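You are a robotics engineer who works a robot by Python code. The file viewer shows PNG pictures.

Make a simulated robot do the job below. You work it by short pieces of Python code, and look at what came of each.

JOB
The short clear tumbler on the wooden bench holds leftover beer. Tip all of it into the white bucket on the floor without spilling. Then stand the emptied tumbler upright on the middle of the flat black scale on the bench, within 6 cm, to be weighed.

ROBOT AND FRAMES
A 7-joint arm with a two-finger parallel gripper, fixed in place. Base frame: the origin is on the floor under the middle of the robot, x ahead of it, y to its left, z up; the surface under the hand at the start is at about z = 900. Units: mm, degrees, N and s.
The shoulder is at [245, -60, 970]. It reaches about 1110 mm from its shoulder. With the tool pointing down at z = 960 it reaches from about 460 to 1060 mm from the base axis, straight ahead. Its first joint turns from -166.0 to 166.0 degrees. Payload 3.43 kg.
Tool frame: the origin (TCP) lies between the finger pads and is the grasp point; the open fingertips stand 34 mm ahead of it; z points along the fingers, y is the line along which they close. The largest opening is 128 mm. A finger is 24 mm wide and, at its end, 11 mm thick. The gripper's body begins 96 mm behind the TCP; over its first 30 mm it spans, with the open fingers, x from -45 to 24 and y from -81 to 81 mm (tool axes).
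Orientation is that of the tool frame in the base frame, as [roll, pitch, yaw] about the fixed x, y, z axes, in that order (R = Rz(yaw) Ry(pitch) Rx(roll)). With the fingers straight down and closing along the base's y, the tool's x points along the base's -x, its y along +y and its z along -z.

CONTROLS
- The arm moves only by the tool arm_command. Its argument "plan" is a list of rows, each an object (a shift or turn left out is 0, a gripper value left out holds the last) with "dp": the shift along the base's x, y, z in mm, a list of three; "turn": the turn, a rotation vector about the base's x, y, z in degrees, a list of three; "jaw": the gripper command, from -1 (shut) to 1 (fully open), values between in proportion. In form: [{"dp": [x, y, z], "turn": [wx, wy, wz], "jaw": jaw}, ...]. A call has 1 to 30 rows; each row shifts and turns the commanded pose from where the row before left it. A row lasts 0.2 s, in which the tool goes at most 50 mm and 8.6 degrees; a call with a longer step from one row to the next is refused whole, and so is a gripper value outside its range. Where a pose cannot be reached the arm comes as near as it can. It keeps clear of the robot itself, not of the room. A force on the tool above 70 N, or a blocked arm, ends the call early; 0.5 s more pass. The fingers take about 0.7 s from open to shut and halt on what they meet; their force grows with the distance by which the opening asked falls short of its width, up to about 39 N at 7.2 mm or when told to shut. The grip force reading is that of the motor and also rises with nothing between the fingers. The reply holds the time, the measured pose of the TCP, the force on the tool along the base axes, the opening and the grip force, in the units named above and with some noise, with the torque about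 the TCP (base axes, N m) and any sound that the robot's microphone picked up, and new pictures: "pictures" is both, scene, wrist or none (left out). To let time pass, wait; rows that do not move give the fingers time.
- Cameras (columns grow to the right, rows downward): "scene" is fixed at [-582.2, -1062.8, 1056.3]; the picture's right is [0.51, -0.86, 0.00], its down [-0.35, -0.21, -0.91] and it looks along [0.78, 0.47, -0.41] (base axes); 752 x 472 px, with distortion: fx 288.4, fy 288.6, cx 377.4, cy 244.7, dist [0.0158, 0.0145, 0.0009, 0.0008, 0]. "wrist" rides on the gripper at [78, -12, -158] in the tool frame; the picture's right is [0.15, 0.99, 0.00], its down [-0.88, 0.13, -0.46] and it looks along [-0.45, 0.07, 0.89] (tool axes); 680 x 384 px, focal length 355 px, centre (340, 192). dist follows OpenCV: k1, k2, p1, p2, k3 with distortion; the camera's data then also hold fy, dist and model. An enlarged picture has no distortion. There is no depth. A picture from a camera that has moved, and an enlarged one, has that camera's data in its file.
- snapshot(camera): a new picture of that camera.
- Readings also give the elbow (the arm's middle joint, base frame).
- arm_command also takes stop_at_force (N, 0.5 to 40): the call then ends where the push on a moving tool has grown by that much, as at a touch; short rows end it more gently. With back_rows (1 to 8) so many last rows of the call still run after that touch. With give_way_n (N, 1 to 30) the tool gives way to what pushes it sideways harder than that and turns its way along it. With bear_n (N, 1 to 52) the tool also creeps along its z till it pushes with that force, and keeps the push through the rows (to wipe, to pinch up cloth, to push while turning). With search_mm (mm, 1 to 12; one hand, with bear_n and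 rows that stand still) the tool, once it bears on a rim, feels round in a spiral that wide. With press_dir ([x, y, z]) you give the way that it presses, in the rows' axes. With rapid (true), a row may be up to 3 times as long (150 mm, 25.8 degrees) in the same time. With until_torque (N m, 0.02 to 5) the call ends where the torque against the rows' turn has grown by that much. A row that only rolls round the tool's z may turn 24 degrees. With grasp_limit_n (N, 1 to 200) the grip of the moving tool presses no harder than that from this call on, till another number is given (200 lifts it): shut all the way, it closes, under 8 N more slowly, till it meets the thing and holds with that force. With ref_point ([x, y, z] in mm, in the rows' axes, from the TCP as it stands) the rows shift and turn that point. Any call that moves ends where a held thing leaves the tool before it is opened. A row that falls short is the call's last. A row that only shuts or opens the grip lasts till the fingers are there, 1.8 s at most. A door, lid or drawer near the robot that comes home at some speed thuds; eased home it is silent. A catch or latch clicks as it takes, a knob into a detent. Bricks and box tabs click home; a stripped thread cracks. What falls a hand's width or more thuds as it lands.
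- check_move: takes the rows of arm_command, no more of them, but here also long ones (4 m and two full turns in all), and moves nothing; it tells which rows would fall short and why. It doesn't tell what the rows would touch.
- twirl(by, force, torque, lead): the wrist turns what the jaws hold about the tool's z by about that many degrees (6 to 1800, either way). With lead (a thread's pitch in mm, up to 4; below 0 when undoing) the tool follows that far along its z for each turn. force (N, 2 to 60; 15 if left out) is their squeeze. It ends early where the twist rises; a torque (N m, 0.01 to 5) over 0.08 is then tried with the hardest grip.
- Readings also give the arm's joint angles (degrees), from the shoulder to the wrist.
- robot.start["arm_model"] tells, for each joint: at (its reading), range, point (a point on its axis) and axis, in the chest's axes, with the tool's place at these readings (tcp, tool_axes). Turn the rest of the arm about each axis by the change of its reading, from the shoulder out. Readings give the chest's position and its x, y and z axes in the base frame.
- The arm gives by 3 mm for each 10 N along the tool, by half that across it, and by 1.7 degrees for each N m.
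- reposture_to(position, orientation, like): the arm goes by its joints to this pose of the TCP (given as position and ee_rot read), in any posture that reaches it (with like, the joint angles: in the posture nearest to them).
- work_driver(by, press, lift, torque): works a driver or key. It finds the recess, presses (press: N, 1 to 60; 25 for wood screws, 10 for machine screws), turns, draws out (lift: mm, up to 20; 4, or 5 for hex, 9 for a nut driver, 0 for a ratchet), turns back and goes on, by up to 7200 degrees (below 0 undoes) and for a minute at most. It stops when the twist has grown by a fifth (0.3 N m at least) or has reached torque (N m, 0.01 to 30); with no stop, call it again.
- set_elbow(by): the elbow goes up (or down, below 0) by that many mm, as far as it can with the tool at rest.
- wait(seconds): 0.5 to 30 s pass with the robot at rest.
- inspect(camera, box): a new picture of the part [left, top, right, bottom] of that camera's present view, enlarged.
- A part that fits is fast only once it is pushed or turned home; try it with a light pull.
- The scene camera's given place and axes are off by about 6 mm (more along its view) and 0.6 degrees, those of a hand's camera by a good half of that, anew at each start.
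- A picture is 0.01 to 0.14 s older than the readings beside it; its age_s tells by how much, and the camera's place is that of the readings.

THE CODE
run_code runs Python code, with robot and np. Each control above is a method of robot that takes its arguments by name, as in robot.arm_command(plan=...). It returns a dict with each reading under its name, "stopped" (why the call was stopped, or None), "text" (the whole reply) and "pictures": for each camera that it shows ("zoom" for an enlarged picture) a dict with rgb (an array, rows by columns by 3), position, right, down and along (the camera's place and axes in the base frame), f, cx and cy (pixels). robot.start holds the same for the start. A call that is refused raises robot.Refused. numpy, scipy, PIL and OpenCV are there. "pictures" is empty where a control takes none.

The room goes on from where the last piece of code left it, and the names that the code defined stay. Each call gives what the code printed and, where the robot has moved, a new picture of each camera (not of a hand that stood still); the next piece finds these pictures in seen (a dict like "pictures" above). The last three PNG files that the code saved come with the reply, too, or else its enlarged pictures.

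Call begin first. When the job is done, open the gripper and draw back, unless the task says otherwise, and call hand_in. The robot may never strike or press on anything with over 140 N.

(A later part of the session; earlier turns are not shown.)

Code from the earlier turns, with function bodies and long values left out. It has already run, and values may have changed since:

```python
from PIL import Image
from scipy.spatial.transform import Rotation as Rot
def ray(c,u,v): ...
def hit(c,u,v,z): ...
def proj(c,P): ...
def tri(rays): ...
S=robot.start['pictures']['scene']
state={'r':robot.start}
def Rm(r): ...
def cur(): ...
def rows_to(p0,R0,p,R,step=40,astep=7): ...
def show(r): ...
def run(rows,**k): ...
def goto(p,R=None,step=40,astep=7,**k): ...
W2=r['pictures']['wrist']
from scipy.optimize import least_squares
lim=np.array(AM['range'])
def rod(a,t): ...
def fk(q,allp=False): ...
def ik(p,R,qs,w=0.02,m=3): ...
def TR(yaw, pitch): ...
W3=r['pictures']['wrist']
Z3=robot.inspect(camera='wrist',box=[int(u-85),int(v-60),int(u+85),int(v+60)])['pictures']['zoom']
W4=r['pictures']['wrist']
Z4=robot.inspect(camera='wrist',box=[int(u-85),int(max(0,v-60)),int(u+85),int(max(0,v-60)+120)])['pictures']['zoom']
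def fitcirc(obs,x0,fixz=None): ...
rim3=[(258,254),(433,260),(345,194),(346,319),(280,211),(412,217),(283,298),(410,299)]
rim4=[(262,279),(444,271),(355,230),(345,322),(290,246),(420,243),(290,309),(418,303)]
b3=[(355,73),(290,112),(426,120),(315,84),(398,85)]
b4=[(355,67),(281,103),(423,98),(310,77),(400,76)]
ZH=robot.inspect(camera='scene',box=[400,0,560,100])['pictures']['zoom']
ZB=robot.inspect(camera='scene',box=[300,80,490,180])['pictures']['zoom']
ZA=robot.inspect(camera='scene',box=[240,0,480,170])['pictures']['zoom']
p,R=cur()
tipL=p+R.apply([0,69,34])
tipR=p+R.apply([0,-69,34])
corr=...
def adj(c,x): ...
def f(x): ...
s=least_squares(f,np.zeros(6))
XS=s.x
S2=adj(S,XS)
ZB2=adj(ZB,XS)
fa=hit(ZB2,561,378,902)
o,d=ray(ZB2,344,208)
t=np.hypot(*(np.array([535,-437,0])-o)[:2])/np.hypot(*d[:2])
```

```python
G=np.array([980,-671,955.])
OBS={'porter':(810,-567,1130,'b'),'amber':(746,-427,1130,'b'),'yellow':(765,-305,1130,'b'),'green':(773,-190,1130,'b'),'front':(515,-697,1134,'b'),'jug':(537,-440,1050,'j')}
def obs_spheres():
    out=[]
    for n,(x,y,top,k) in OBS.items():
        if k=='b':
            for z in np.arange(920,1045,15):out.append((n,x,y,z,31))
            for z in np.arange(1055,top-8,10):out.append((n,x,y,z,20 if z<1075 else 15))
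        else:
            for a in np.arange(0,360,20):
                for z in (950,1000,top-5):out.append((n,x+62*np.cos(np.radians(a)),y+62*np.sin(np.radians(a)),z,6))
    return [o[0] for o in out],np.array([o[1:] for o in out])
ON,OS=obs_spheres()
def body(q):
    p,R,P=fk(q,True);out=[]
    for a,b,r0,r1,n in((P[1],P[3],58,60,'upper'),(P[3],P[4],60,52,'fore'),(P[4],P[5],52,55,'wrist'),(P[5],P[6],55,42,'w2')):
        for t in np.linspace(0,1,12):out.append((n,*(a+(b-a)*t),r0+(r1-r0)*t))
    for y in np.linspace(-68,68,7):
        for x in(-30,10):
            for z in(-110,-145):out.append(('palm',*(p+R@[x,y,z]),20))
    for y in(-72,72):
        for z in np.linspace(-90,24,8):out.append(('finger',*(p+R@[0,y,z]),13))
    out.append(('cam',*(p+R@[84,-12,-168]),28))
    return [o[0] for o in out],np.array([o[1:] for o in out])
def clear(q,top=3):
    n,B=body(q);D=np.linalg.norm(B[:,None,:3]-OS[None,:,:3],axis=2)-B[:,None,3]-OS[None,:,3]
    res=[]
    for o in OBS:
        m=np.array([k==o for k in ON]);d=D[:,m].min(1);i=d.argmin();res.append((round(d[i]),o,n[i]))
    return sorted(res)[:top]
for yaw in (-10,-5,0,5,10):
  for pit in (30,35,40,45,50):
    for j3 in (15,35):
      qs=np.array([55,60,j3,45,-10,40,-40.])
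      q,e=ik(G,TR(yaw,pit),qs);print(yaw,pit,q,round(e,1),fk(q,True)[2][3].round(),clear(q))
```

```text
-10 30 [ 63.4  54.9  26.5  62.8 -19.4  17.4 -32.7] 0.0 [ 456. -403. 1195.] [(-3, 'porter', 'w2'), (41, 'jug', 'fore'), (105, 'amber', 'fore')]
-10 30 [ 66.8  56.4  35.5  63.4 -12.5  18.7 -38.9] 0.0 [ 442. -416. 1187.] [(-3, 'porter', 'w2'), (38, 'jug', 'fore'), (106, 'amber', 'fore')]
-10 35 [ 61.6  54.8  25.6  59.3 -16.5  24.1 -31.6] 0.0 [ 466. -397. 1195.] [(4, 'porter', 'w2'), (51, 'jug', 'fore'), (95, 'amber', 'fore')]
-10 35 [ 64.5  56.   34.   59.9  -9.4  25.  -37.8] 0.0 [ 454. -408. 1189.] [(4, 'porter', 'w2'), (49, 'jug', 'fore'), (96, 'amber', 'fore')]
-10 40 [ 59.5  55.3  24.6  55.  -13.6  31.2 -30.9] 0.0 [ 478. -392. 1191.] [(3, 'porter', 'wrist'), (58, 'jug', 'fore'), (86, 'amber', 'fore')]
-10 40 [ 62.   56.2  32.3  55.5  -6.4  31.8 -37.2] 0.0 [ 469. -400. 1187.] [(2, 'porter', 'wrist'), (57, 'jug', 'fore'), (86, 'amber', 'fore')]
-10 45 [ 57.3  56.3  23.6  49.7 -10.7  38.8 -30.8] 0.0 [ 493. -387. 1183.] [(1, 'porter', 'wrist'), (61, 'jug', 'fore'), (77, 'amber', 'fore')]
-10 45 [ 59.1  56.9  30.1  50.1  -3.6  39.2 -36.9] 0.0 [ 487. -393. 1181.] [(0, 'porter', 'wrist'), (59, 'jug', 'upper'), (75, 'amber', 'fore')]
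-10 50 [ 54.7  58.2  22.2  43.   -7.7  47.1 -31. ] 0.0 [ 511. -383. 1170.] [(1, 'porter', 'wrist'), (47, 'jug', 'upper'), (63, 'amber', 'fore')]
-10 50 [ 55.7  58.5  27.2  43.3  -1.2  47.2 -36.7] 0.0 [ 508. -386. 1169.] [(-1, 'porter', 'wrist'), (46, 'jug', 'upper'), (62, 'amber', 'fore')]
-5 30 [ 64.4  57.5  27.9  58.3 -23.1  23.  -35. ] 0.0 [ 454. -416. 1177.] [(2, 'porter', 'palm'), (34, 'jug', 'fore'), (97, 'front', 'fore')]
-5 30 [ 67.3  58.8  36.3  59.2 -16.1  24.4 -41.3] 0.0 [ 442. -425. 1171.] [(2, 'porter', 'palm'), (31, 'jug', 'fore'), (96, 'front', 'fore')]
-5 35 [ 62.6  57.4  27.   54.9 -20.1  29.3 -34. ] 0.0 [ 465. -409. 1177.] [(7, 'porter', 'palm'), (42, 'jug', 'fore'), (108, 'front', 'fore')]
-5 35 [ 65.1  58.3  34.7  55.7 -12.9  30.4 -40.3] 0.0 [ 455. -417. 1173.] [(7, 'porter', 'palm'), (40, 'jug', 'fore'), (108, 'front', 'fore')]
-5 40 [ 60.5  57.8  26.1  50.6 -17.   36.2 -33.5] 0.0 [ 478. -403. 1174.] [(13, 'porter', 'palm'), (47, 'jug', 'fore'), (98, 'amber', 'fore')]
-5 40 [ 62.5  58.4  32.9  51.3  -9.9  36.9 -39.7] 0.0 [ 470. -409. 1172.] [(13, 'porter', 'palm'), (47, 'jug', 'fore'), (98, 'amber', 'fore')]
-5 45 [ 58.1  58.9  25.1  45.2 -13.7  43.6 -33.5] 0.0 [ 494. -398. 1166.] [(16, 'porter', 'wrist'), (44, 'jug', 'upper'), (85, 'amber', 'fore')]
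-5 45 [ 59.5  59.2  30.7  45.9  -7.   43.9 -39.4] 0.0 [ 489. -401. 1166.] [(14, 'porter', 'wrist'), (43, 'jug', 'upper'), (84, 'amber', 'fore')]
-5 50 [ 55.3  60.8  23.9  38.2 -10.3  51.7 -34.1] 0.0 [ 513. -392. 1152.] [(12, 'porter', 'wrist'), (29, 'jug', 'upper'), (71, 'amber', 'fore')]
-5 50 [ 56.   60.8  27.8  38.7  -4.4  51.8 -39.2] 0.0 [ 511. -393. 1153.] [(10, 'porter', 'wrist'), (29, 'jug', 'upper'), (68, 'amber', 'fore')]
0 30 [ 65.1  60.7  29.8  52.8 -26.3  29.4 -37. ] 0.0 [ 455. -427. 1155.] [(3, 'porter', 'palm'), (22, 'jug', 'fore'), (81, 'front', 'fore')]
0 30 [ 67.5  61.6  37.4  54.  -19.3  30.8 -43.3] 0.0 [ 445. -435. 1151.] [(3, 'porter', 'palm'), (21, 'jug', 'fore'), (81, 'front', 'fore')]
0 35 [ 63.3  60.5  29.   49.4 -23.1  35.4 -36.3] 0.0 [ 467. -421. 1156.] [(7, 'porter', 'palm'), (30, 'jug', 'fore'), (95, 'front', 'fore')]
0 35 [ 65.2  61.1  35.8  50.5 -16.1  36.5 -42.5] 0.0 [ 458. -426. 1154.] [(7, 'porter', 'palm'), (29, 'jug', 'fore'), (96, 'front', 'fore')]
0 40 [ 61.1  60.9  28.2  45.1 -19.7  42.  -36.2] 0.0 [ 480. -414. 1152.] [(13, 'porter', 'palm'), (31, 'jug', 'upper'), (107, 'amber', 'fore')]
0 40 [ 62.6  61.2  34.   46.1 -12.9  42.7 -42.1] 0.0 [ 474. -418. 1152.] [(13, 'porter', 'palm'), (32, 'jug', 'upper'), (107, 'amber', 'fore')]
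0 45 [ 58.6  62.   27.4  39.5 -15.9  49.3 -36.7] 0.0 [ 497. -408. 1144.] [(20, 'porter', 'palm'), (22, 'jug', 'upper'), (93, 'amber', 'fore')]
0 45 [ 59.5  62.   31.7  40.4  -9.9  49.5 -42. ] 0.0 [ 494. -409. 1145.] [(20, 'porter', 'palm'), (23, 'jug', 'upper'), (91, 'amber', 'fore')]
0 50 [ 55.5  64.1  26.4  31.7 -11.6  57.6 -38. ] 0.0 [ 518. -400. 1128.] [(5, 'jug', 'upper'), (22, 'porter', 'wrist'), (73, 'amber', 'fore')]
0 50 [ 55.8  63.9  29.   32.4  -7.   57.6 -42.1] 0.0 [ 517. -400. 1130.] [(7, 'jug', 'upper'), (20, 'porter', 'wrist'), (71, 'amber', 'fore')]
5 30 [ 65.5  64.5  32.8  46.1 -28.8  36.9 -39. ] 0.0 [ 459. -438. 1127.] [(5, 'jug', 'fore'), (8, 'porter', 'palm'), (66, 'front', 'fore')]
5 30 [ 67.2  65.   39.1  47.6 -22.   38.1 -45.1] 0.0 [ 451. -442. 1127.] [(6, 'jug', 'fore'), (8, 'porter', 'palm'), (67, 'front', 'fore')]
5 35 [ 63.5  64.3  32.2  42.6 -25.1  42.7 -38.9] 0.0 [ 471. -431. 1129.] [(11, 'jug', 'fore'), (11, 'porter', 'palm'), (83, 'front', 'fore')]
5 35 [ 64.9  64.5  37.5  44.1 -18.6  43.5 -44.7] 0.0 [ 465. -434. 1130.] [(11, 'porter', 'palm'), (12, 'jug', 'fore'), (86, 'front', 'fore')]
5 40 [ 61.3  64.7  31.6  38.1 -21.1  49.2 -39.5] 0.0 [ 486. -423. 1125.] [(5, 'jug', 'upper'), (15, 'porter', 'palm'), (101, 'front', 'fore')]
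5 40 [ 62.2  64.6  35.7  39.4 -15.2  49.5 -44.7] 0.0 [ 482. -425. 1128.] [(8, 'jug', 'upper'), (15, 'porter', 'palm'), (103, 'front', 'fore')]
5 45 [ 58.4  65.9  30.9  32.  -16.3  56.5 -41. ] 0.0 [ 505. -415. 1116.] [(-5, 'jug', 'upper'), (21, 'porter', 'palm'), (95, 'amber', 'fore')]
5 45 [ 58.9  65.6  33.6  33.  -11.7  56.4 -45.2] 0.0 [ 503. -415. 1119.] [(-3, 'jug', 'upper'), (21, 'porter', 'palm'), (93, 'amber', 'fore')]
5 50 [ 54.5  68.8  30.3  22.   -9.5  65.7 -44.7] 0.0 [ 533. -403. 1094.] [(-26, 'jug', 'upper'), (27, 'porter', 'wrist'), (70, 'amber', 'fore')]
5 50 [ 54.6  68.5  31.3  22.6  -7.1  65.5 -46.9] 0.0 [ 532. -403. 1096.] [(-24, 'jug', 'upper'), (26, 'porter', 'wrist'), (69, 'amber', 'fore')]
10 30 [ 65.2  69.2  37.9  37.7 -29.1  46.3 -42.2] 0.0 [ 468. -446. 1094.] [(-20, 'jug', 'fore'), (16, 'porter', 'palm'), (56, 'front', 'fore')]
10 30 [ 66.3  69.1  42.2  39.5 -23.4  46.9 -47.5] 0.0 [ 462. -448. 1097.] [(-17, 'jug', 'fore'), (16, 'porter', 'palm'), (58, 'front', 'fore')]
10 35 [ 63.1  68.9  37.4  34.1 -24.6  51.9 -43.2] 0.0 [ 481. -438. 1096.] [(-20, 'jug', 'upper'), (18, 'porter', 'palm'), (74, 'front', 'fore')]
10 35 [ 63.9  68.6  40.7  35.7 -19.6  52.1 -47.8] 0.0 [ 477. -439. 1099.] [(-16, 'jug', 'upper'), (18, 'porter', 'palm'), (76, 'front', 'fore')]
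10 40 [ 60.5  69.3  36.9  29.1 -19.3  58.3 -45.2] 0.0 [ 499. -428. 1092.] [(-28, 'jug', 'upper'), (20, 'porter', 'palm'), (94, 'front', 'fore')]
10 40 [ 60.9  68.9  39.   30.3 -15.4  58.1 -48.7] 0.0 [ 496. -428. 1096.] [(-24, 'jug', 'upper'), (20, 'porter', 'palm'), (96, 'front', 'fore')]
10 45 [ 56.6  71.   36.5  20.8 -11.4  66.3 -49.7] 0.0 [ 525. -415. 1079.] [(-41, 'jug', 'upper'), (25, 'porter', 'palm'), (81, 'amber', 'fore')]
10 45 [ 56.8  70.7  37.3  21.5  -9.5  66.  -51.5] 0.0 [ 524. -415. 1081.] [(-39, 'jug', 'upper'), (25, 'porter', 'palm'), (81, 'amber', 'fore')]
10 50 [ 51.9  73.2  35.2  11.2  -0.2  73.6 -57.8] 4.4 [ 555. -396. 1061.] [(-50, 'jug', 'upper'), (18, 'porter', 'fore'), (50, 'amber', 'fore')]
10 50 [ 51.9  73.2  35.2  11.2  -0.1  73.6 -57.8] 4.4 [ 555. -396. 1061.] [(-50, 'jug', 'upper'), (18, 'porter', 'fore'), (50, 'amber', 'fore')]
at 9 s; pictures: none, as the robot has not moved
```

```python
res=[]
for zg in (955,970):
 for yaw in (-90,-80,-70,-60,-50,-40,-5,-2.5,0,2.5):
  for pit in (35,42,50,58,65):
      qs=np.array([45,55,15,45,10,40,-10.])
      R=TR(yaw,pit);Gp=np.array([980,-671,zg])-8*R.apply([0,0,1])
      q,e=ik(Gp,R,qs)
      n,B=body(q);wx=(B[:,0]+B[:,3]).max()
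      c=clear(q)
      if e<1 and c[0][0]>14:print(zg,yaw,pit,q,round(e,1),fk(q,True)[2][3].round(),c,'xmax',round(wx))
print('back edge',[hit(W3,u,v,908) for u,v in((20,133),(300,138),(400,140),(660,146))])
```

```text
955 -5 50 [ 55.5  59.8  21.7  39.  -13.8  51.4 -31.1] 0.0 [ 509. -391. 1158.] [(18, 'porter', 'wrist'), (35, 'jug', 'upper'), (76, 'amber', 'fore')] xmax 1010
955 -2.5 50 [ 55.7  61.4  23.1  36.  -14.7  54.2 -32.9] 0.0 [ 511. -396. 1147.] [(24, 'jug', 'upper'), (24, 'porter', 'wrist'), (78, 'amber', 'fore')] xmax 1006
970 -5 42 [ 59.2  56.6  23.1  48.1 -19.2  40.1 -29.9] 0.0 [ 482. -396. 1182.] [(15, 'porter', 'palm'), (59, 'jug', 'upper'), (100, 'amber', 'fore')] xmax 1011
970 -5 50 [ 55.3  59.7  22.3  37.1 -13.3  53.5 -31. ] 0.0 [ 510. -390. 1159.] [(25, 'porter', 'wrist'), (36, 'jug', 'upper'), (78, 'amber', 'fore')] xmax 1010
970 -2.5 42 [ 59.7  58.2  24.3  45.3 -20.6  42.9 -31.3] 0.0 [ 483. -402. 1171.] [(15, 'porter', 'palm'), (48, 'jug', 'upper'), (104, 'amber', 'fore')] xmax 1008
970 -2.5 50 [ 55.5  61.4  23.8  33.9 -13.9  56.3 -33. ] 0.0 [ 513. -395. 1147.] [(24, 'jug', 'upper'), (29, 'porter', 'wrist'), (79, 'amber', 'fore')] xmax 1006
970 0 42 [ 60.   60.   25.8  42.1 -21.7  46.  -32.7] 0.0 [ 484. -408. 1158.] [(15, 'porter', 'palm'), (36, 'jug', 'upper'), (108, 'amber', 'fore')] xmax 1005
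970 2.5 42 [ 60.2  62.   27.7  38.6 -22.3  49.5 -34.5] 0.0 [ 487. -414. 1144.] [(16, 'porter', 'palm'), (23, 'jug', 'upper'), (107, 'front', 'fore')] xmax 1008
back edge [array([ 1033.6, -1249.6,   908. ]), array([1035.6, -740.3,  908. ]), array([1036.7, -571.4,  908. ]), array([1041.3, -158.3,  908. ])]
at 9 s; pictures: none, as the robot has not moved
```

```python
PIT=47;SOFF=12;ZG=963
U=np.array([0,0,1.])
def pour_pose(lip,yaw,phi,al,pit=PIT,s=SOFF,hr=999-ZG,rr=38):
    R0=TR(yaw,pit);l=np.array([np.cos(np.radians(yaw+phi)),np.sin(np.radians(yaw+phi)),0])
    off=s*R0.apply([0,0,1])+hr*U+rr*l
    Q=Rot.from_rotvec(np.cross(U,l)*al,degrees=True)
    return np.array(lip)-Q.apply(off),Q*R0
def margin(q): return np.minimum(q-lim[:,0],lim[:,1]-q)
for yaw in (-150,-130,-110,-90,-70):
  for phi in (-90,-70,-50,50,70,90):
    q=np.array([105,100,0,70,0,-20,0.]);ok=True;mm=999;low=999;out=[]
    for al in range(0,131,10):
        p,R=pour_pose([70,-665,420],yaw,phi,al)
        q,e=ik(p,R,q,w=0.05)
        if e>2: ok=False;break
        mm=min(mm,margin(q).min());n,B=body(q);low=min(low,(B[:,2]-B[:,3]).min())
        if al in(0,130):out.append((q.round(),fk(q,True)[2][3].round()))
    print(yaw,phi,ok,al,round(mm),round(low),out)
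```

```text
-150 -90 False 110 5 351 [(array([ 94.,  87.,  13.,  85.,  48., -17.,  58.]), array([ 234., -516.,  948.]))]
-150 -70 False 120 3 352 [(array([ 93.,  87.,  13.,  87.,  49., -17.,  60.]), array([ 243., -516.,  949.]))]
-150 -50 False 130 7 357 [(array([ 92.,  87.,  13.,  89.,  49., -18.,  62.]), array([ 249., -517.,  951.]))]
-150 50 False 90 14 357 [(array([ 94.,  86.,  10.,  97.,  48., -24.,  67.]), array([ 236., -516.,  959.]))]
-150 70 False 100 3 352 [(array([ 95.,  86.,  10.,  97.,  47., -25.,  66.]), array([ 224., -516.,  960.]))]
-150 90 False 90 3 351 [(array([ 97.,  86.,  10.,  96.,  47., -25.,  64.]), array([ 213., -515.,  960.]))]
-130 -90 False 100 3 351 [(array([ 99.,  85.,  12.,  96.,  38., -36.,  41.]), array([ 198., -513.,  966.]))]
-130 -70 False 120 3 352 [(array([ 98.,  85.,  12.,  98.,  39., -37.,  44.]), array([ 204., -514.,  966.]))]
-130 -50 False 120 9 357 [(array([ 98.,  85.,  12., 100.,  40., -38.,  45.]), array([ 207., -514.,  966.]))]
-130 50 False 100 11 357 [(array([103.,  85.,  10., 104.,  37., -44.,  43.]), array([ 166., -507.,  968.]))]
-130 70 False 100 5 352 [(array([104.,  85.,   9., 104.,  35., -44.,  40.]), array([ 154., -505.,  970.]))]
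-130 90 False 90 3 351 [(array([105.,  84.,   9., 102.,  33., -43.,  38.]), array([ 146., -503.,  971.]))]
-110 -90 False 100 3 351 [(array([104.,  83.,   6., 103.,  12., -48.,  10.]), array([ 151., -504.,  981.]))]
-110 -70 False 110 9 352 [(array([104.,  83.,   6., 105.,  13., -50.,  11.]), array([ 149., -503.,  980.]))]
-110 -50 False 120 3 357 [(array([105.,  83.,   6., 106.,  12., -52.,  10.]), array([ 145., -502.,  980.]))]
-110 50 False 120 3 357 [(array([108.,  83.,  -1., 107.,  -0., -53.,   2.]), array([ 115., -493.,  982.]))]
-110 70 False 110 8 352 [(array([109.,  83.,  -2., 105.,  -2., -51.,   1.]), array([ 112., -492.,  982.]))]
-110 90 False 100 3 351 [(array([109.,  83.,  -2., 104.,  -2., -49.,   1.]), array([ 110., -492.,  982.]))]
-90 -90 False 100 3 351 [(array([105.,  84.,  -9., 103., -27., -47., -26.]), array([ 132., -499.,  974.]))]
-90 -70 False 100 7 352 [(array([106.,  84.,  -9., 105., -29., -48., -28.]), array([ 127., -497.,  973.]))]
-90 -50 False 110 3 357 [(array([107.,  85., -10., 106., -32., -49., -31.]), array([ 119., -495.,  971.]))]
-90 50 False 120 7 357 [(array([113.,  85., -12., 102., -37., -44., -36.]), array([  74., -478.,  967.]))]
-90 70 False 120 7 352 [(array([113.,  85., -12., 100., -36., -42., -35.]), array([  74., -478.,  968.]))]
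-90 90 False 100 3 351 [(array([112.,  85., -12.,  98., -34., -41., -33.]), array([  77., -479.,  968.]))]
-70 -90 False 90 3 351 [(array([115.,  86., -10.,  98., -46., -31., -57.]), array([  60., -471.,  961.]))]
-70 -70 False 100 3 352 [(array([116.,  86., -10.,  99., -47., -31., -60.]), array([  50., -466.,  961.]))]
-70 -50 False 90 15 357 [(array([118.,  86., -10.,  99., -48., -30., -61.]), array([  39., -460.,  960.]))]
-70 50 False 130 6 357 [(array([120.,  87., -13.,  92., -49., -24., -58.]), array([  21., -450.,  954.]))]
-70 70 False 120 3 352 [(array([119.,  87., -13.,  90., -48., -23., -56.]), array([  26., -453.,  953.]))]
-70 90 False 110 5 351 [(array([118.,  87., -13.,  88., -47., -23., -53.]), array([  34., -457.,  952.]))]
at 9 s; pictures: none, as the robot has not moved
```

```python
for phi in (0,-30,30):
  print('phi',phi)
  for yaw in range(-180,180,20):
    line=[]
    for al in (0,20,45,70,90,110,130):
        p,R=pour_pose([70,-665,420],yaw,phi,al)
        best=None
        for j7 in (-120,120):
            q,e=ik(p,R,np.array([107,90,0,70,0,0,j7]),w=0.02)
            sc=margin(q).min() if e<1.5 else -1
            if best is None or sc>best[0]:best=(sc,q)
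        line.append('%3d(%4d)'%(best[0],best[1][6]) if best[0]>0 else '    --   ')
    print('%5d'%yaw,' '.join(line))
```

```text
phi 0
 -180  27(  99)  38(  92)  43(  83)  38(  81)  27(  85)   9(  71)     --   
 -160  30(  89)  39(  76)  43(  65)  36(  70)  22(  69)     --        --   
 -140  29(  78)  39(  56)  42(  47)  34(  58)  18(  50)     --        --   
 -120  26(  63)  39(  33)  41(  28)  32(  47)  13(  29)     --        --   
 -100  17( -58)  37(   5)  40( -23)  31( -43)  12( -24)     --        --   
  -80  21( -33)  35( -21)  42( -41)  33( -55)  18( -45)     --        --   
  -60  18( -86)  32( -42)  43( -60)  36( -66)  22( -64)     --        --   
  -40  19( -96)  31( -88)  43( -78)  38( -77)  26( -81)   9( -64)     --   
  -20  22(-107)  33(-102)  42( -95)  40( -89)  31( -90)  15( -88)     --   
    0  17(-123)  32(-116)  42(-111)  42(-102)  35( -96)  23( -95)   3( -96)
   20     --     28(-129)  41(-127)  43(-118)  38(-103)  26( -91)  11( -90)
   40     --     23(-142)  29(-142)  36(-135)  39(-116)  26( -90)  10( -76)
   60     --     14(-157)  15(-156)  15(-156)  32(-139)  23( 132)   9( 151)
   80     --     11( 160)  10( 161)   9( 162)  23( 148)  29(-137)  10(-158)
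  100     --     22( 146)  25( 146)  30( 141)  34( 122)  22(  90)   8(  72)
  120     --     27( 133)  39( 132)  43( 122)  32( 107)  20(  91)  10(  87)
  140  15( 128)  31( 120)  42( 116)  42( 107)  32(  98)  21(  94)   5( 101)
  160  22( 111)  35( 107)  42( 100)  40(  93)  32(  92)  16(  94)     --   
phi -30
 -180  26(  98)  37(  98)  44(  89)  42(  73)  32(  64)  18(  64)   3(  77)
 -160  29(  88)  39(  81)  44(  66)  40(  57)  27(  60)  11(  74)     --   
 -140  29(  78)  39(  60)  43(  44)  35(  46)  19(  62)   7(  59)     --   
 -120  27(  63)  38(  32)  42(  24)  27(  39)  18(  53)     --        --   
 -100  19( -56)  37(   1)  39(   8)  26( -35)  17( -35)     --        --   
  -80  21( -29)  36( -24)  32(  -4)  27( -54)     --        --        --   
  -60  19( -86)  28( -40)  33( -60)  27( -67)     --        --        --   
  -40  20( -96)  28( -84)  36( -78)  27( -77)     --        --        --   
  -20  22(-107)  32( -99)  35( -94)  27( -89)     --        --        --   
    0  19(-121)  30(-114)  34(-107)  28(-101)  16( -89)     --        --   
   20   7(-142)  25(-127)  33(-120)  30(-114)  21(-106)   7( -91)     --   
   40     --     20(-141)  33(-133)  33(-127)  26(-121)  13(-112)     --   
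   60     --     15(-156)  25(-146)  32(-139)  30(-128)  20(-119)   3(-116)
   80     --      4(-167)  11(-160)  19(-152)  32(-135)  22(-115)   7(-104)
  100     --     20( 151)  15( 156)   5(-166)  28(-143)  19(-109)   3( -88)
  120     --     26( 136)  28( 143)  18( 153)  21( 150)  28( 131)   7( 147)
  140  12( 129)  30( 123)  42( 128)  44( 126)  38( 106)  17(-154)   4(-167)
  160  21( 111)  34( 111)  43( 110)  43(  97)  35(  74)  19(  58)   6(  58)
phi 30
 -180  28(  99)  35(  89)  36(  83)  27(  80)     --        --        --   
 -160  30(  89)  37(  73)  37(  66)  27(  69)     --        --        --   
 -140  29(  78)  37(  56)  37(  47)  28(  58)     --        --        --   
 -120  25(  62)  36(   6)  38(  -4)  27(  40)  16(  33)     --        --   
 -100  20( -55)  37( -24)  41( -19)  26(  19)  18( -46)     --        --   
  -80  21( -32)  32( -53)  43( -38)  34( -44)  18( -62)   7( -51)     --   
  -60  18( -85)  30( -76)  44( -60)  40( -53)  26( -60)  11( -77)     --   
  -40  20( -95)  31( -93)  44( -83)  42( -68)  32( -62)  17( -66)   3( -82)
  -20  21(-107)  32(-107)  43(-105)  43( -89)  35( -70)  20( -59)   6( -62)
    0  14(-123)  31(-119)  42(-124)  43(-117)  37( -93)  19( 150)   5( -45)
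   20     --     26(-132)  32(-139)  25(-146)  34(-137)  29(-139)   7(-153)
   40     --     21(-146)  19(-152)   3(-168)  22( 147)  20(-110)   5(-130)
   60     --      8(-163)   7(-164)  15( 156)  21( 137)  14( 114)   6( 100)
   80     --     11( 160)  21( 150)  28( 143)  22( 130)  14( 118)   4( 115)
  100     --     19( 145)  32( 137)  33( 131)  23( 124)  14( 117)     --   
  120     --     24( 131)  33( 124)  30( 118)  21( 111)   7(  97)     --   
  140  18( 126)  29( 118)  34( 111)  28( 105)  17(  94)     --        --   
  160  24( 111)  33( 104)  35(  98)  27(  92)     --        --        --
at 9 s; pictures: none, as the robot has not moved
```

```python
def rows_way(way,start=None):
    p0,R0=cur() if start is None else start;rows=[]
    for p,R in way:
        rows.append({'dp':(np.array(p,float)-p0).tolist(),'turn':(R*R0.inv()).as_rotvec(degrees=True).tolist()});p0,R0=np.array(p,float),R
    return rows
LIP=[70,-665,420]
for sched in ([(-60,0),(-45,20),(-20,45),(0,60),(10,75),(10,90),(10,100),(10,110),(10,120),(10,128)],
              [(0,0),(0,20),(0,45),(0,60),(0,75),(0,90),(0,100),(0,110),(0,120),(0,128)],
              [(-30,0),(-15,20),(0,45),(20,60),(25,75),(25,90),(25,100),(25,110),(25,120),(25,128)]):
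    y0=sched[0][0];pp,RR=pour_pose(LIP,y0,0,0)
    way=[([600,-750,1260],TR(-25,PIT)),([300,-750,1250],TR(-60,PIT)),([150,-720,1000],TR(-60,PIT)),([pp[0]+30,pp[1],700],TR((y0-60)/2,PIT))]+[pour_pose(LIP,y,0,a) for y,a in sched]
    print(sched,'\n',robot.check_move(plan=rows_way(way))['text'])
    q=np.array(state['r']['joint angles'])
    for p,R in way:
        q,e=ik(np.array(p,float),R,q,w=0.05);P=fk(q,True)[2];print('  ',q.round(),round(e),P[3].round(),P[5].round())
```

```text
[(-60, 0), (-45, 20), (-20, 45), (0, 60), (10, 75), (10, 90), (10, 100), (10, 110), (10, 120), (10, 128)] 
 would fall short: row 5 (row 5: the arm would meet the robot's body; short by 176.0 mm and 0.0 degrees; another posture of the arm reaches the last pose)
   [ 98.  37.  64.  50.  34.  64. -64.] 0 [ 263. -351. 1318.] [ 445. -678. 1444.]
   [143.  31.  87.  76.  37.  47. -49.] 0 [  99. -235. 1357.] [ 214. -602. 1434.]
   [161.  40.  74. 105.  10.  26. -51.] 0 [  -5. -194. 1313.] [  64. -572. 1184.]
   [161.  59.  48. 120.  -2.  -0. -75.] 0 [-110. -220. 1182.] [  -9. -477.  884.]
   [155.  93.  32.  95. -11.  -3. -96.] 0 [-142. -273.  911.] [ -39. -477.  576.]
   [142.  83.  29.  91.   5.   9. -93.] 0 [ -85. -359.  991.] [ -37. -558.  641.]
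   [ 121.   77.   19.   84.   21.   19. -104.] 0 [  38. -454. 1034.] [  29. -650.  684.]
   [ 109.   75.   12.   85.   28.   14. -115.] 0 [ 121. -488. 1043.] [  97. -665.  686.]
   [  99.   76.    7.   88.   37.    3. -114.] 0 [ 193. -507. 1035.] [ 163. -649.  670.]
   [  90.   81.    5.   87.   50.    1. -106.] 0 [ 264. -516.  996.] [ 224. -638.  637.]
   [  84.   86.    3.   83.   59.    3. -102.] 0 [ 309. -514.  957.] [ 259. -632.  607.]
   [  79.   92.    0.   77.   67.    6. -100.] 0 [ 348. -504.  907.] [ 288. -627.  571.]
   [  74.   99.   -3.   68.   75.   10. -100.] 0 [ 379. -485.  848.] [ 310. -623.  530.]
   [  70.  107.   -7.   59.   80.   14. -103.] 0 [ 395. -461.  793.] [ 323. -620.  495.]
[(0, 0), (0, 20), (0, 45), (0, 60), (0, 75), (0, 90), (0, 100), (0, 110), (0, 120), (0, 128)] 
 would fall short: row 5, 6, 7 (row 5: the arm would meet the robot's body; short by 262.0 mm and 25.0 degrees; another posture of the arm reaches the last pose)
   [ 98.  37.  64.  50.  34.  64. -64.] 0 [ 263. -351. 1318.] [ 445. -678. 1444.]
   [143.  31.  87.  76.  37.  47. -49.] 0 [  99. -235. 1357.] [ 214. -602. 1434.]
   [161.  40.  74. 105.  10.  26. -51.] 0 [  -5. -194. 1313.] [  64. -572. 1184.]
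   [156.  66.  48.  97.   0.  36. -98.] 0 [-117. -259. 1132.] [ -94. -579.  884.]
   [ 135.  101.   28.   44.   -8.   66. -126.] 0 [ -42. -383.  848.] [-147. -665.  576.]
   [ 130.   86.   19.   66.    0.   42. -126.] 0 [ -23. -420.  960.] [ -81. -665.  641.]
   [ 118.   77.   13.   81.   15.   22. -120.] 0 [  59. -465. 1034.] [  27. -665.  684.]
   [ 108.   75.   10.   85.   27.   14. -114.] 0 [ 125. -490. 1044.] [  97. -665.  686.]
   [  99.   77.    7.   85.   39.   11. -107.] 0 [ 198. -509. 1027.] [ 165. -665.  670.]
   [  89.   82.    4.   81.   51.   12. -102.] 0 [ 272. -516.  984.] [ 226. -665.  637.]
   [  83.   88.    1.   75.   59.   15. -101.] 0 [ 317. -513.  941.] [ 262. -665.  607.]
   [  77.   95.   -3.   68.   67.   20. -101.] 0 [ 357. -499.  887.] [ 291. -665.  571.]
   [  72.  103.   -9.   56.   74.   27. -105.] 0 [ 386. -474.  819.] [ 314. -665.  530.]
   [  68.  113.  -20.   44.   79.   37. -112.] 0 [ 397. -438.  748.] [ 327. -665.  495.]
[(-30, 0), (-15, 20), (0, 45), (20, 60), (25, 75), (25, 90), (25, 100), (25, 110), (25, 120), (25, 128)] 
 would fall short: row 5 (row 5: the arm would meet the robot's body; short by 215.0 mm and 11.0 degrees; another posture of the arm reaches the last pose)
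   [ 98.  37.  64.  50.  34.  64. -64.] 0 [ 263. -351. 1318.] [ 445. -678. 1444.]
   [143.  31.  87.  76.  37.  47. -49.] 0 [  99. -235. 1357.] [ 214. -602. 1434.]
   [161.  40.  74. 105.  10.  26. -51.] 0 [  -5. -194. 1313.] [  64. -572. 1184.]
   [161.  63.  49. 109.  -1.  18. -88.] 0 [-123. -225. 1155.] [ -61. -521.  884.]
   [ 149.   95.   32.   74.   -7.   32. -112.] 0 [-116. -312.  900.] [-118. -556.  576.]
   [ 135.   85.   24.   75.    3.   32. -117.] 0 [ -52. -395.  974.] [ -76. -626.  641.]
   [ 118.   77.   15.   81.   17.   21. -121.] 0 [  54. -463. 1032.] [  27. -665.  684.]
   [ 108.   74.    9.   87.   21.    8. -132.] 0 [ 125. -489. 1050.] [  95. -656.  686.]
   [ 100.   75.    6.   93.   31.   -6. -126.] 0 [ 186. -504. 1047.] [ 156. -625.  670.]
   [  91.   79.    4.   94.   46.  -14. -113.] 0 [ 253. -515. 1011.] [ 212. -599.  637.]
   [  86.   84.    3.   92.   57.  -15. -105.] 0 [ 297. -515.  972.] [ 244. -584.  607.]
   [ 80.  90.   1.  88.  66. -13. -98.] 0 [ 336. -508.  923.] [ 271. -572.  571.]
   [ 76.  97.  -0.  82.  75. -10. -94.] 0 [ 367. -493.  867.] [ 291. -562.  530.]
   [ 72. 103.  -3.  75.  81.  -6. -92.] 0 [ 388. -473.  819.] [ 303. -556.  495.]
at 9 s; pictures: scene, wrist
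```

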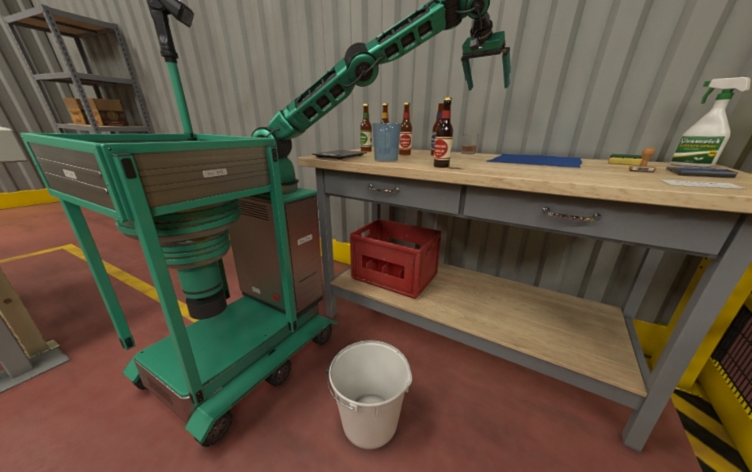

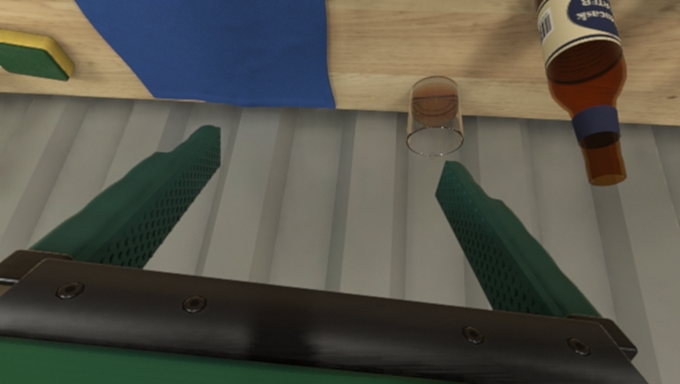

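```python
def dense(way,start=None,step=40,astep=7):
    p0,R0=cur() if start is None else start;rows=[]
    for p,R in way:
        rows+=rows_to(p0,R0,p,R,step,astep);p0,R0=np.array(p,float),R
    return rows
def sim(way,q=None,verbose=True):
    q=np.array(state['r']['joint angles']) if q is None else q
    for p,R in way:
        q,e=ik(np.array(p,float),R,q,w=0.05);P=fk(q,True)[2]
        if verbose:print('  ',q.round(),round(e),P[3].round(),P[5].round(),clear(q,2))
    return q
way=[([620,-760,1260],TR(-35,47)),([400,-780,1260],TR(-75,47)),([200,-760,1150],TR(-100,55)),([150,-600,850],TR(-100,95))]
print(robot.check_move(plan=rows_way(way))['text']);sim(way)
for w in way: r=goto(*w)
r=robot.snapshot(camera='wrist');W5=r['pictures']['wrist']
```

```text
every row is in reach
   [ 93.  35.  60.  50.  37.  58. -56.] 0 [ 286. -342. 1324.] [ 480. -662. 1444.] [(164, 'front', 'finger'), (207, 'porter', 'finger')]
   [116.  26.  67.  69.  46.  42. -34.] 0 [ 207. -267. 1370.] [ 356. -615. 1444.] [(120, 'front', 'finger'), (304, 'jug', 'upper')]
   [133.  26.  67.  83.  48.  37. -22.] 0 [ 147. -243. 1369.] [ 225. -618. 1356.] [(225, 'front', 'finger'), (319, 'jug', 'cam')]
   [136.  41.  59. 103.  51.  46. -22.] 0 [  62. -306. 1297.] [ 146. -622. 1100.] [(257, 'front', 'palm'), (276, 'jug', 'palm')]
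{'clock': 10.0, 'position': [620.3, -759.1, 1259.6], 'ee_rot': [-179.9, 43.1, 144.8], 'ft_force': [-0.4, -0.3, -0.1], 'wrist_torque': [0.01, 0.04, -0.05], 'opening': 128.1, 'grasp_force': 0.0, 'joint angles': [91.5, 37.8, 65.8, 46.5, 49.9, 54.8, -66.4], 'elbow': [275.3, -353.2, 1319.9], 'stopped': None}
{'clock': 11.6, 'position': [396.4, -781.1, 1262.9], 'ee_rot': [179.9, 43.5, 105.0], 'ft_force': [1.0, -0.4, -0.5], 'wrist_torque': [0.0, 0.03, -0.02], 'opening': 128.1, 'grasp_force': 0.1, 'joint angles': [117.1, 31.6, 79.6, 64.7, 60.7, 35.4, -44.7], 'elbow': [169.2, -297.1, 1355.3], 'stopped': None}
{'clock': 13.2, 'position': [201.1, -764.2, 1148.1], 'ee_rot': [180.0, 34.7, 79.9], 'ft_force': [0.4, -0.4, -0.9], 'wrist_torque': [-0.01, -0.01, 0.0], 'opening': 128.1, 'grasp_force': 0.0, 'joint angles': [134.3, 34.6, 81.6, 79.3, 65.3, 29.4, -30.4], 'elbow': [91.1, -278.9, 1344.0], 'stopped': None}
{'clock': 16.2, 'position': [149.0, -597.2, 850.0], 'ee_rot': [180.0, -5.0, 80.2], 'ft_force': [-0.8, -0.6, -0.6], 'wrist_torque': [-0.03, 0.0, 0.02], 'opening': 128.1, 'grasp_force': 0.1, 'joint angles': [140.2, 49.3, 73.3, 102.0, 66.4, 41.3, -27.5], 'elbow': [1.2, -317.8, 1257.0], 'stopped': None}
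at 16 s; pictures: scene, wrist
```

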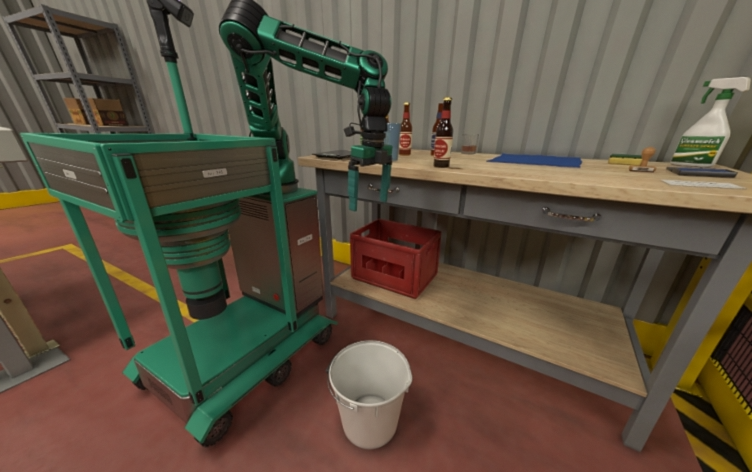

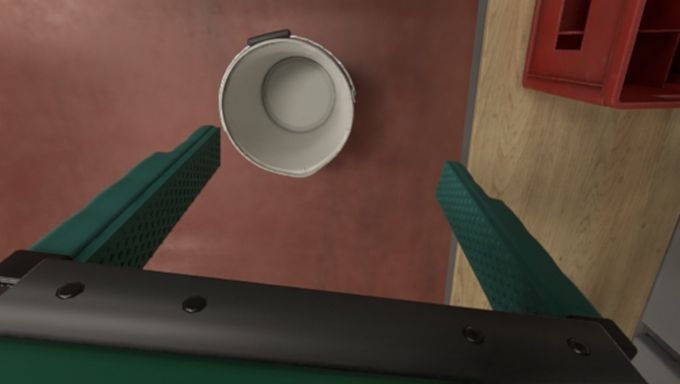

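```python
rimw=[(219,102),(354,106),(290,36),(285,175),(238,55),(336,58),(240,153),(335,154)]
rims=[(329,372),(370,341),(372,406),(341,349),(402,352),(341,397),(402,396)]
print(fitcirc([(W5,rimw),(S2,rims)],[60,-670,280,135]))
print(fitcirc([(W5,[(261,94),(335,94),(298,56),(298,132)])],[60,-670,10,100],10))
r=robot.set_elbow(by=100);state['r']=r;show(r);print(r['text'])
```

```text
(array([  54.1, -656.7,  277.6,  138.8]), array([  6.4,  -7.3,   8.8,  -5.5,   9.6,   4.7,  -0.2, -14.5, -13.1,
        -2. ,  -1.2,  -4.6,  14. ,  -9.2,  14.1]))
(array([  44.6, -651.6,   10. ,  101.4]), array([-0., -0.,  0.,  0.]))
{'clock': 18.5, 'position': [149.1, -597.4, 849.9], 'ee_rot': [-179.9, -5.2, 80.2], 'ft_force': [-0.3, -0.4, -0.4], 'wrist_torque': [-0.01, 0.01, 0.04], 'opening': 128.1, 'grasp_force': 0.0, 'joint angles': [107.1, 28.1, 8.1, 106.1, 4.8, 51.1, -3.5], 'elbow': [177.3, -300.7, 1353.5], 'stopped': None}
clock: 18.5
position: [149.1, -597.4, 849.9]
ee_rot: [-179.9, -5.2, 80.2]
ft_force: [-0.3, -0.4, -0.4]
wrist_torque: [-0.01, 0.01, 0.04]
opening: 128.1
grasp_force: 0.0
joint angles: [107.1, 28.1, 8.1, 106.1, 4.8, 51.1, -3.5]
elbow: [177.3, -300.7, 1353.5]
chest position: [259.1, 0.5, 965.5]
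chest axes: [[0.9999, 0.0, -0.0136], [0.0, 1.0, 0.0001], [0.0136, -0.0001, 0.9999]]
at 18 s; pictures: scene, wrist
```

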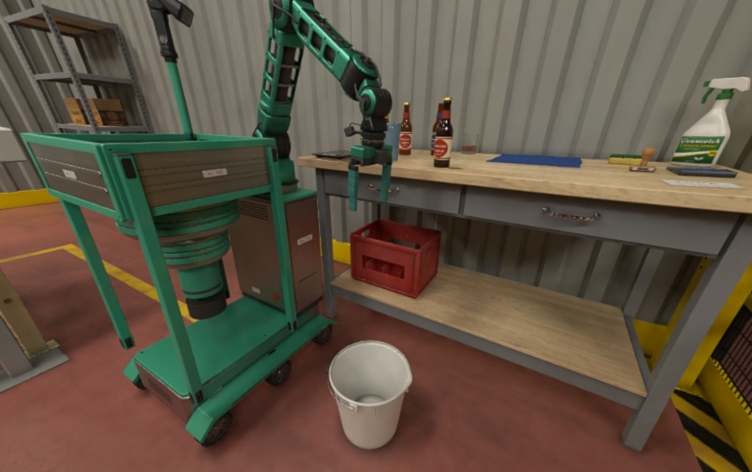

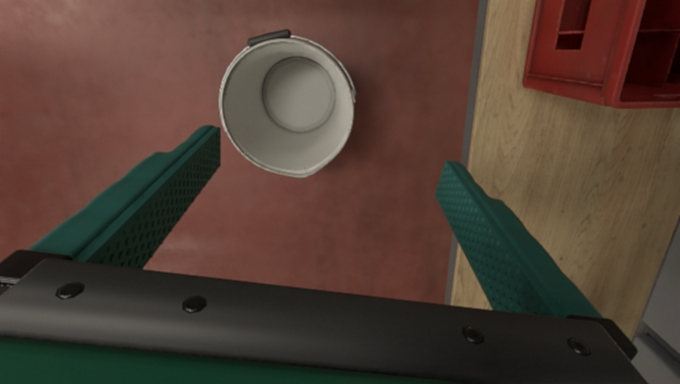

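```python
BK=np.array([48,-652.])
def pour_way(yaw,phi,zl=400,amax=125,y0=None):
    l=np.array([np.cos(np.radians(yaw+phi)),np.sin(np.radians(yaw+phi))])
    lip=np.r_[BK-20*l,zl]
    y0=max(yaw,-200) if y0 is None else y0
    pp,RR=pour_pose(lip+[0,0,50],y0,phi,0)
    way=[([150,-740,900],TR(-110,47)),([80,-700,700],TR(-160,47)),(pp,RR),pour_pose(lip+[0,0,30],(y0+yaw)/2,phi,15),pour_pose(lip+[0,0,15],yaw,phi,30)]
    way+=[pour_pose(lip,yaw,phi,a) for a in (45,60,75,90,100,110,118,amax)]
    return way
for yaw,phi in ((-180,0),(-200,0),(-220,0),(-240,0),(-260,0),(-180,-30),(-200,-30),(-220,-30),(-200,-15),(-220,-15),(-240,-15),(-180,-50),(-160,-50)):
    way=pour_way(yaw,phi)
    print(yaw,phi,robot.check_move(plan=rows_way(way))['text'])
    q=np.array(state['r']['joint angles']);o=[]
    for i,(p,R) in enumerate(way):
        q,e=ik(np.array(p,float),R,q,w=0.05)
        if i in(2,5,8,11):P=fk(q,True)[2];print('     ',q.round(),round(e),P[3].round(),P[5].round())
```

```text
-180 0 would fall short: row 9, 10, 11, 12, 13 (row 9: the arm would meet the robot's body; short by 8.0 mm and 8.0 degrees; no clear posture reaches the last pose from here)
      [86. 86.  9. 80. 53. 12. 81.] 0 [ 294. -516.  960.] [ 285. -652.  606.]
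      [115.  78.  19.  87.  17.  17.  64.] 0 [  80. -476. 1026.] [ 111. -652.  664.]
      [138.  92.  32.  65.  -6.  57.  55.] 0 [ -64. -379.  917.] [ -88. -652.  617.]
      [136. 115.  52.  24.   2.  98.  45.] 0 [ -10. -362.  754.] [-172. -652.  519.]
-200 0 would fall short: row 9, 10, 11, 12, 13 (row 9: the arm would meet the robot's body; short by 8.0 mm and 8.0 degrees; no clear posture reaches the last pose from here)
      [85. 92.  6. 58. 57. 36. 82.] 0 [ 300. -511.  906.] [ 271. -733.  606.]
      [117.  80.  25.  82.  23.  18.  80.] 0 [  67. -472. 1009.] [ 107. -674.  664.]
      [145.  91.  35.  75.  -8.  38.  66.] 0 [ -98. -342.  925.] [ -80. -605.  617.]
      [153. 111.  49.  54. -17.  67.  65.] 0 [ -98. -276.  781.] [-159. -577.  519.]
-220 0 would fall short: row 9, 10, 11, 12, 13 (row 9: the arm would meet the robot's body; short by 4.0 mm and 4.0 degrees; no clear posture reaches the last pose from here; it does with the tool turned by [-3.0, 3.0, -30.0] degrees about the base axes)
      [85. 93.  5. 56. 57. 37. 82.] 0 [ 301. -511.  901.] [ 268. -739.  606.]
      [120.  83.  31.  76.  30.  19.  94.] 0 [  52. -467.  988.] [  96. -693.  664.]
      [150.  92.  39.  85.  -7.  19.  76.] 0 [-122. -308.  925.] [ -56. -564.  617.]
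      [161. 109.  43.  72. -26.  40.  71.] 0 [-133. -224.  797.] [-121. -511.  519.]
-240 0 would fall short: row 9, 11, 12, 13 (row 9: the arm would meet the robot's body; short by 4.0 mm and 4.0 degrees; another posture of the arm reaches the last pose)
      [85. 93.  4. 55. 56. 38. 81.] 0 [ 300. -510.  898.] [ 262. -743.  606.]
      [122.  86.  37.  71.  36.  19. 107.] 0 [  38. -460.  967.] [  80. -707.  664.]
      [153.  93.  41.  93.  -6.  -2.  86.] 0 [-135. -286.  918.] [ -20. -534.  617.]
      [161. 106.  33.  84. -40.  11.  76.] 0 [-141. -221.  815.] [ -62. -461.  519.]
-260 0 would fall short: row 9, 12, 13 (row 9: the arm would meet the robot's body; short by 10.0 mm and 11.0 degrees; another posture of the arm reaches the last pose)
      [85. 94.  3. 54. 56. 38. 81.] 0 [ 297. -510.  896.] [ 256. -746.  606.]
      [124.  88.  40.  67.  40.  19. 122.] 0 [  28. -454.  953.] [  59. -714.  664.]
      [152.  92.  40.  99.  -6. -23. 100.] 0 [-129. -297.  922.] [  24. -518.  617.]
      [161. 108.  32.  94. -47. -15.  73.] 0 [-136. -218.  800.] [  10. -435.  519.]
-180 -30 would fall short: row 10, 11, 12, 13 (row 10: the arm would meet the robot's body; short by 6.0 mm and 7.0 degrees; no clear posture reaches the last pose from here; it does with the tool turned by [7.0, 8.0, -28.0] degrees about the base axes)
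      [86. 87.  8. 73. 52. 15. 77.] 0 [ 294. -515.  947.] [ 278. -681.  606.]
      [115.  77.  17.  96.  13. -13.  75.] 0 [  83. -477. 1030.] [ 133. -597.  647.]
      [143.  88.  20.  92. -35.  -2.  53.] 0 [ -98. -344.  945.] [ -25. -506.  593.]
      [155. 106.  25.  74. -55.  21.  58.] 0 [-121. -256.  806.] [ -88. -470.  497.]
-200 -30 would fall short: row 11, 12, 13 (row 11: the arm would meet the robot's body; short by 9.0 mm and 9.0 degrees; no clear posture reaches the last pose from here; it does with the tool turned by [13.0, 5.0, -6.0] degrees about the base axes)
      [84. 95.  0. 50. 54. 41. 80.] 0 [ 302. -508.  885.] [ 254. -758.  606.]
      [111.  78.  18.  90.  22.  -9.  97.] 0 [ 108. -488. 1021.] [ 146. -630.  647.]
      [138.  87.  17.  99. -36. -27.  66.] 0 [ -74. -373.  954.] [  29. -490.  593.]
      [150. 104.  17.  85. -65. -10.  56.] 0 [-109. -287.  818.] [ -17. -434.  497.]
-220 -30 every row is in reach
      [85. 95. -1. 49. 53. 42. 80.] 0 [ 301. -507.  882.] [ 248. -761.  606.]
      [111.  81.  23.  83.  33.  -2. 113.] 0 [ 109. -490. 1000.] [ 148. -665.  647.]
      [129.  85.  13. 103. -26. -49.  91.] 0 [ -18. -423.  973.] [  86. -493.  593.]
      [138. 105.   9.  90. -81. -43.  53.] 0 [ -57. -352.  813.] [  61. -425.  497.]
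-200 -15 would fall short: row 10, 11, 12, 13 (row 10: the arm would meet the robot's body; short by 4.0 mm and 5.0 degrees; no clear posture reaches the last pose from here; it does with the tool turned by [5.0, 7.0, -13.0] degrees about the base axes)
      [85. 94.  3. 54. 56. 39. 81.] 0 [ 303. -509.  895.] [ 264. -746.  606.]
      [116.  79.  22.  87.  20.   4.  88.] 0 [  76. -475. 1020.] [ 123. -648.  660.]
      [146.  88.  27.  90. -22.   7.  67.] 0 [-107. -332.  950.] [ -37. -536.  611.]
      [158. 106.  33.  74. -42.  29.  66.] 0 [-131. -241.  811.] [-103. -489.  513.]
-220 -15 would fall short: row 11, 12, 13 (row 11: the arm would meet the robot's body; short by 9.0 mm and 10.0 degrees; another posture of the arm reaches the last pose)
      [85. 94.  2. 52. 55. 40. 81.] 0 [ 302. -509.  891.] [ 259. -751.  606.]
      [117.  81.  27.  81.  29.   6. 103.] 0 [  70. -474. 1001.] [ 120. -674.  660.]
      [146.  88.  29.  97. -20. -14.  77.] 0 [-110. -329.  949.] [   8. -514.  611.]
      [159. 105.  29.  87. -48.   2.  64.] 0 [-136. -235.  818.] [ -39. -447.  513.]
-240 -15 would fall short: row 12, 13 (row 12: the arm would meet the robot's body; short by 7.0 mm and 8.0 degrees; another posture of the arm reaches the last pose)
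      [85. 95.  1. 51. 55. 40. 80.] 0 [ 300. -508.  888.] [ 253. -754.  606.]
      [118.  84.  33.  75.  38.   9. 116.] 0 [  63. -472.  978.] [ 108. -697.  660.]
      [143.  88.  30. 102. -14. -35.  94.] 0 [ -92. -352.  953.] [  58. -508.  611.]
      [153. 106.  23.  94. -60. -27.  62.] 0 [-115. -272.  812.] [  37. -430.  513.]
-180 -50 every row is in reach
      [87. 88.  7. 70. 52. 17. 75.] 0 [ 288. -515.  939.] [ 265. -696.  606.]
      [108.  79.  13.  97.  20. -29.  89.] 0 [ 130. -496. 1011.] [ 165. -577.  619.]
      [126.  92.   1.  98. -61. -48.  48.] 0 [  -8. -427.  915.] [  66. -459.  553.]
      [145. 111.  13.  82. -81. -25.  35.] 0 [ -73. -305.  770.] [  31. -418.  462.]
-160 -50 would fall short: row 9, 10, 11, 12, 13 (row 9: the arm would meet the robot's body; short by 4.0 mm and 4.0 degrees; no clear posture reaches the last pose from here; it does with the tool turned by [4.0, 0.0, -30.0] degrees about the base axes)
      [87. 83.  6. 87. 46. -5. 71.] 0 [ 289. -516.  977.] [ 267. -620.  606.]
      [111.  78.   8. 102.  -1. -33.  61.] 0 [ 101. -485. 1020.] [ 132. -542.  619.]
      [137.  92.   7.  92. -58. -19.  36.] 0 [ -67. -375.  909.] [  -1. -465.  553.]
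      [147. 110.  11.  71. -77.  -1.  47.] 0 [ -86. -295.  779.] [ -48. -438.  462.]
at 18 s; pictures: scene, wrist
```

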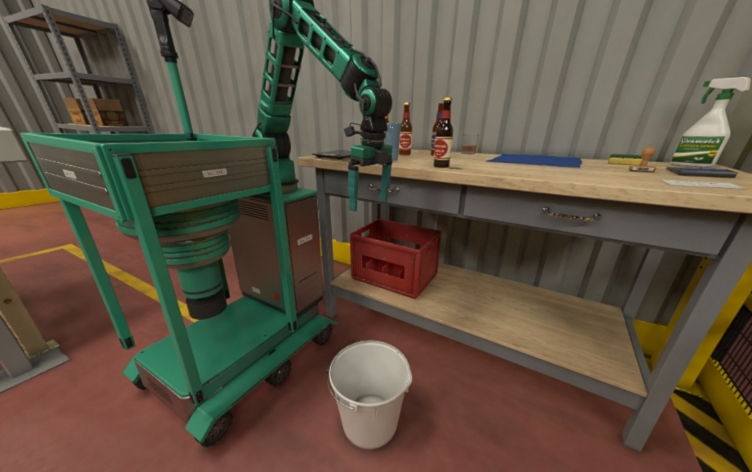

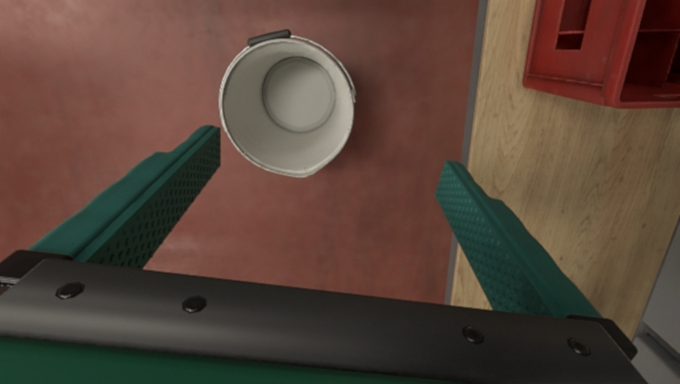

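```python
for yaw,phi in ((-170,-60),(-180,-60),(-180,-50),(-190,-50),(-200,-50),(-190,-40),(-200,-40),(-210,-40),(-220,-40),(-210,-30),(-230,-30),(-240,-30)):
    way=pour_way(yaw,phi,amax=124,y0=-175)
    l=np.array([np.cos(np.radians(yaw+phi)),np.sin(np.radians(yaw+phi))]);lip=np.r_[BK-20*l,400]
    way+=[pour_pose(lip,yaw,phi,a) for a in (130,136,142)]
    print(yaw,phi,robot.check_move(plan=rows_way(way))['text'][:150])
```

```text
-170 -60 would fall short: row 15, 16 (row 15: joint 6 at its end (1 is at the shoulder); short by 8.0 mm and 9.0 degrees; no clear posture reaches the last po
-180 -60 would fall short: row 15, 16 (row 15: joint 6 at its end (1 is at the shoulder); short by 5.0 mm and 5.0 degrees; no clear posture reaches the last po
-180 -50 would fall short: row 14, 15, 16 (row 14: the arm would meet the robot's body; short by 4.0 mm and 5.0 degrees; no clear posture reaches the last pose
-190 -50 would fall short: row 15, 16 (row 15: joint 6 at its end (1 is at the shoulder); short by 3.0 mm and 3.0 degrees; no clear posture reaches the last po
-200 -50 would fall short: row 16 (row 16: joint 6 at its end (1 is at the shoulder); short by 5.0 mm and 6.0 degrees; no clear posture reaches the last pose f
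-190 -40 would fall short: row 12, 13, 14, 15, 16 (row 12: the arm would meet the robot's body; short by 4.0 mm and 4.0 degrees; no clear posture reaches the l
-200 -40 would fall short: row 14, 15, 16 (row 14: the arm would meet the robot's body; short by 4.0 mm and 4.0 degrees; no clear posture reaches the last pose
-210 -40 would fall short: row 16 (row 16: the arm would meet the robot's body; short by 5.0 mm and 6.0 degrees; no clear posture reaches the last pose from he
-220 -40 would fall short: row 16 (row 16: the arm would meet the robot's body; short by 5.0 mm and 6.0 degrees; no clear posture reaches the last pose from he
-210 -30 would fall short: row 13, 14, 15, 16 (row 13: the arm would meet the robot's body; short by 7.0 mm and 8.0 degrees; no clear posture reaches the last 
-230 -30 would fall short: row 16 (row 16: the arm would meet the robot's body; short by 6.0 mm and 6.0 degrees; no clear posture reaches the last pose from he
-240 -30 would fall short: row 12, 13, 14, 15, 16 (row 12: the arm would meet the robot's body; short by 7.0 mm and 8.0 degrees; no clear posture reaches the l
at 18 s; pictures: scene, wrist
```

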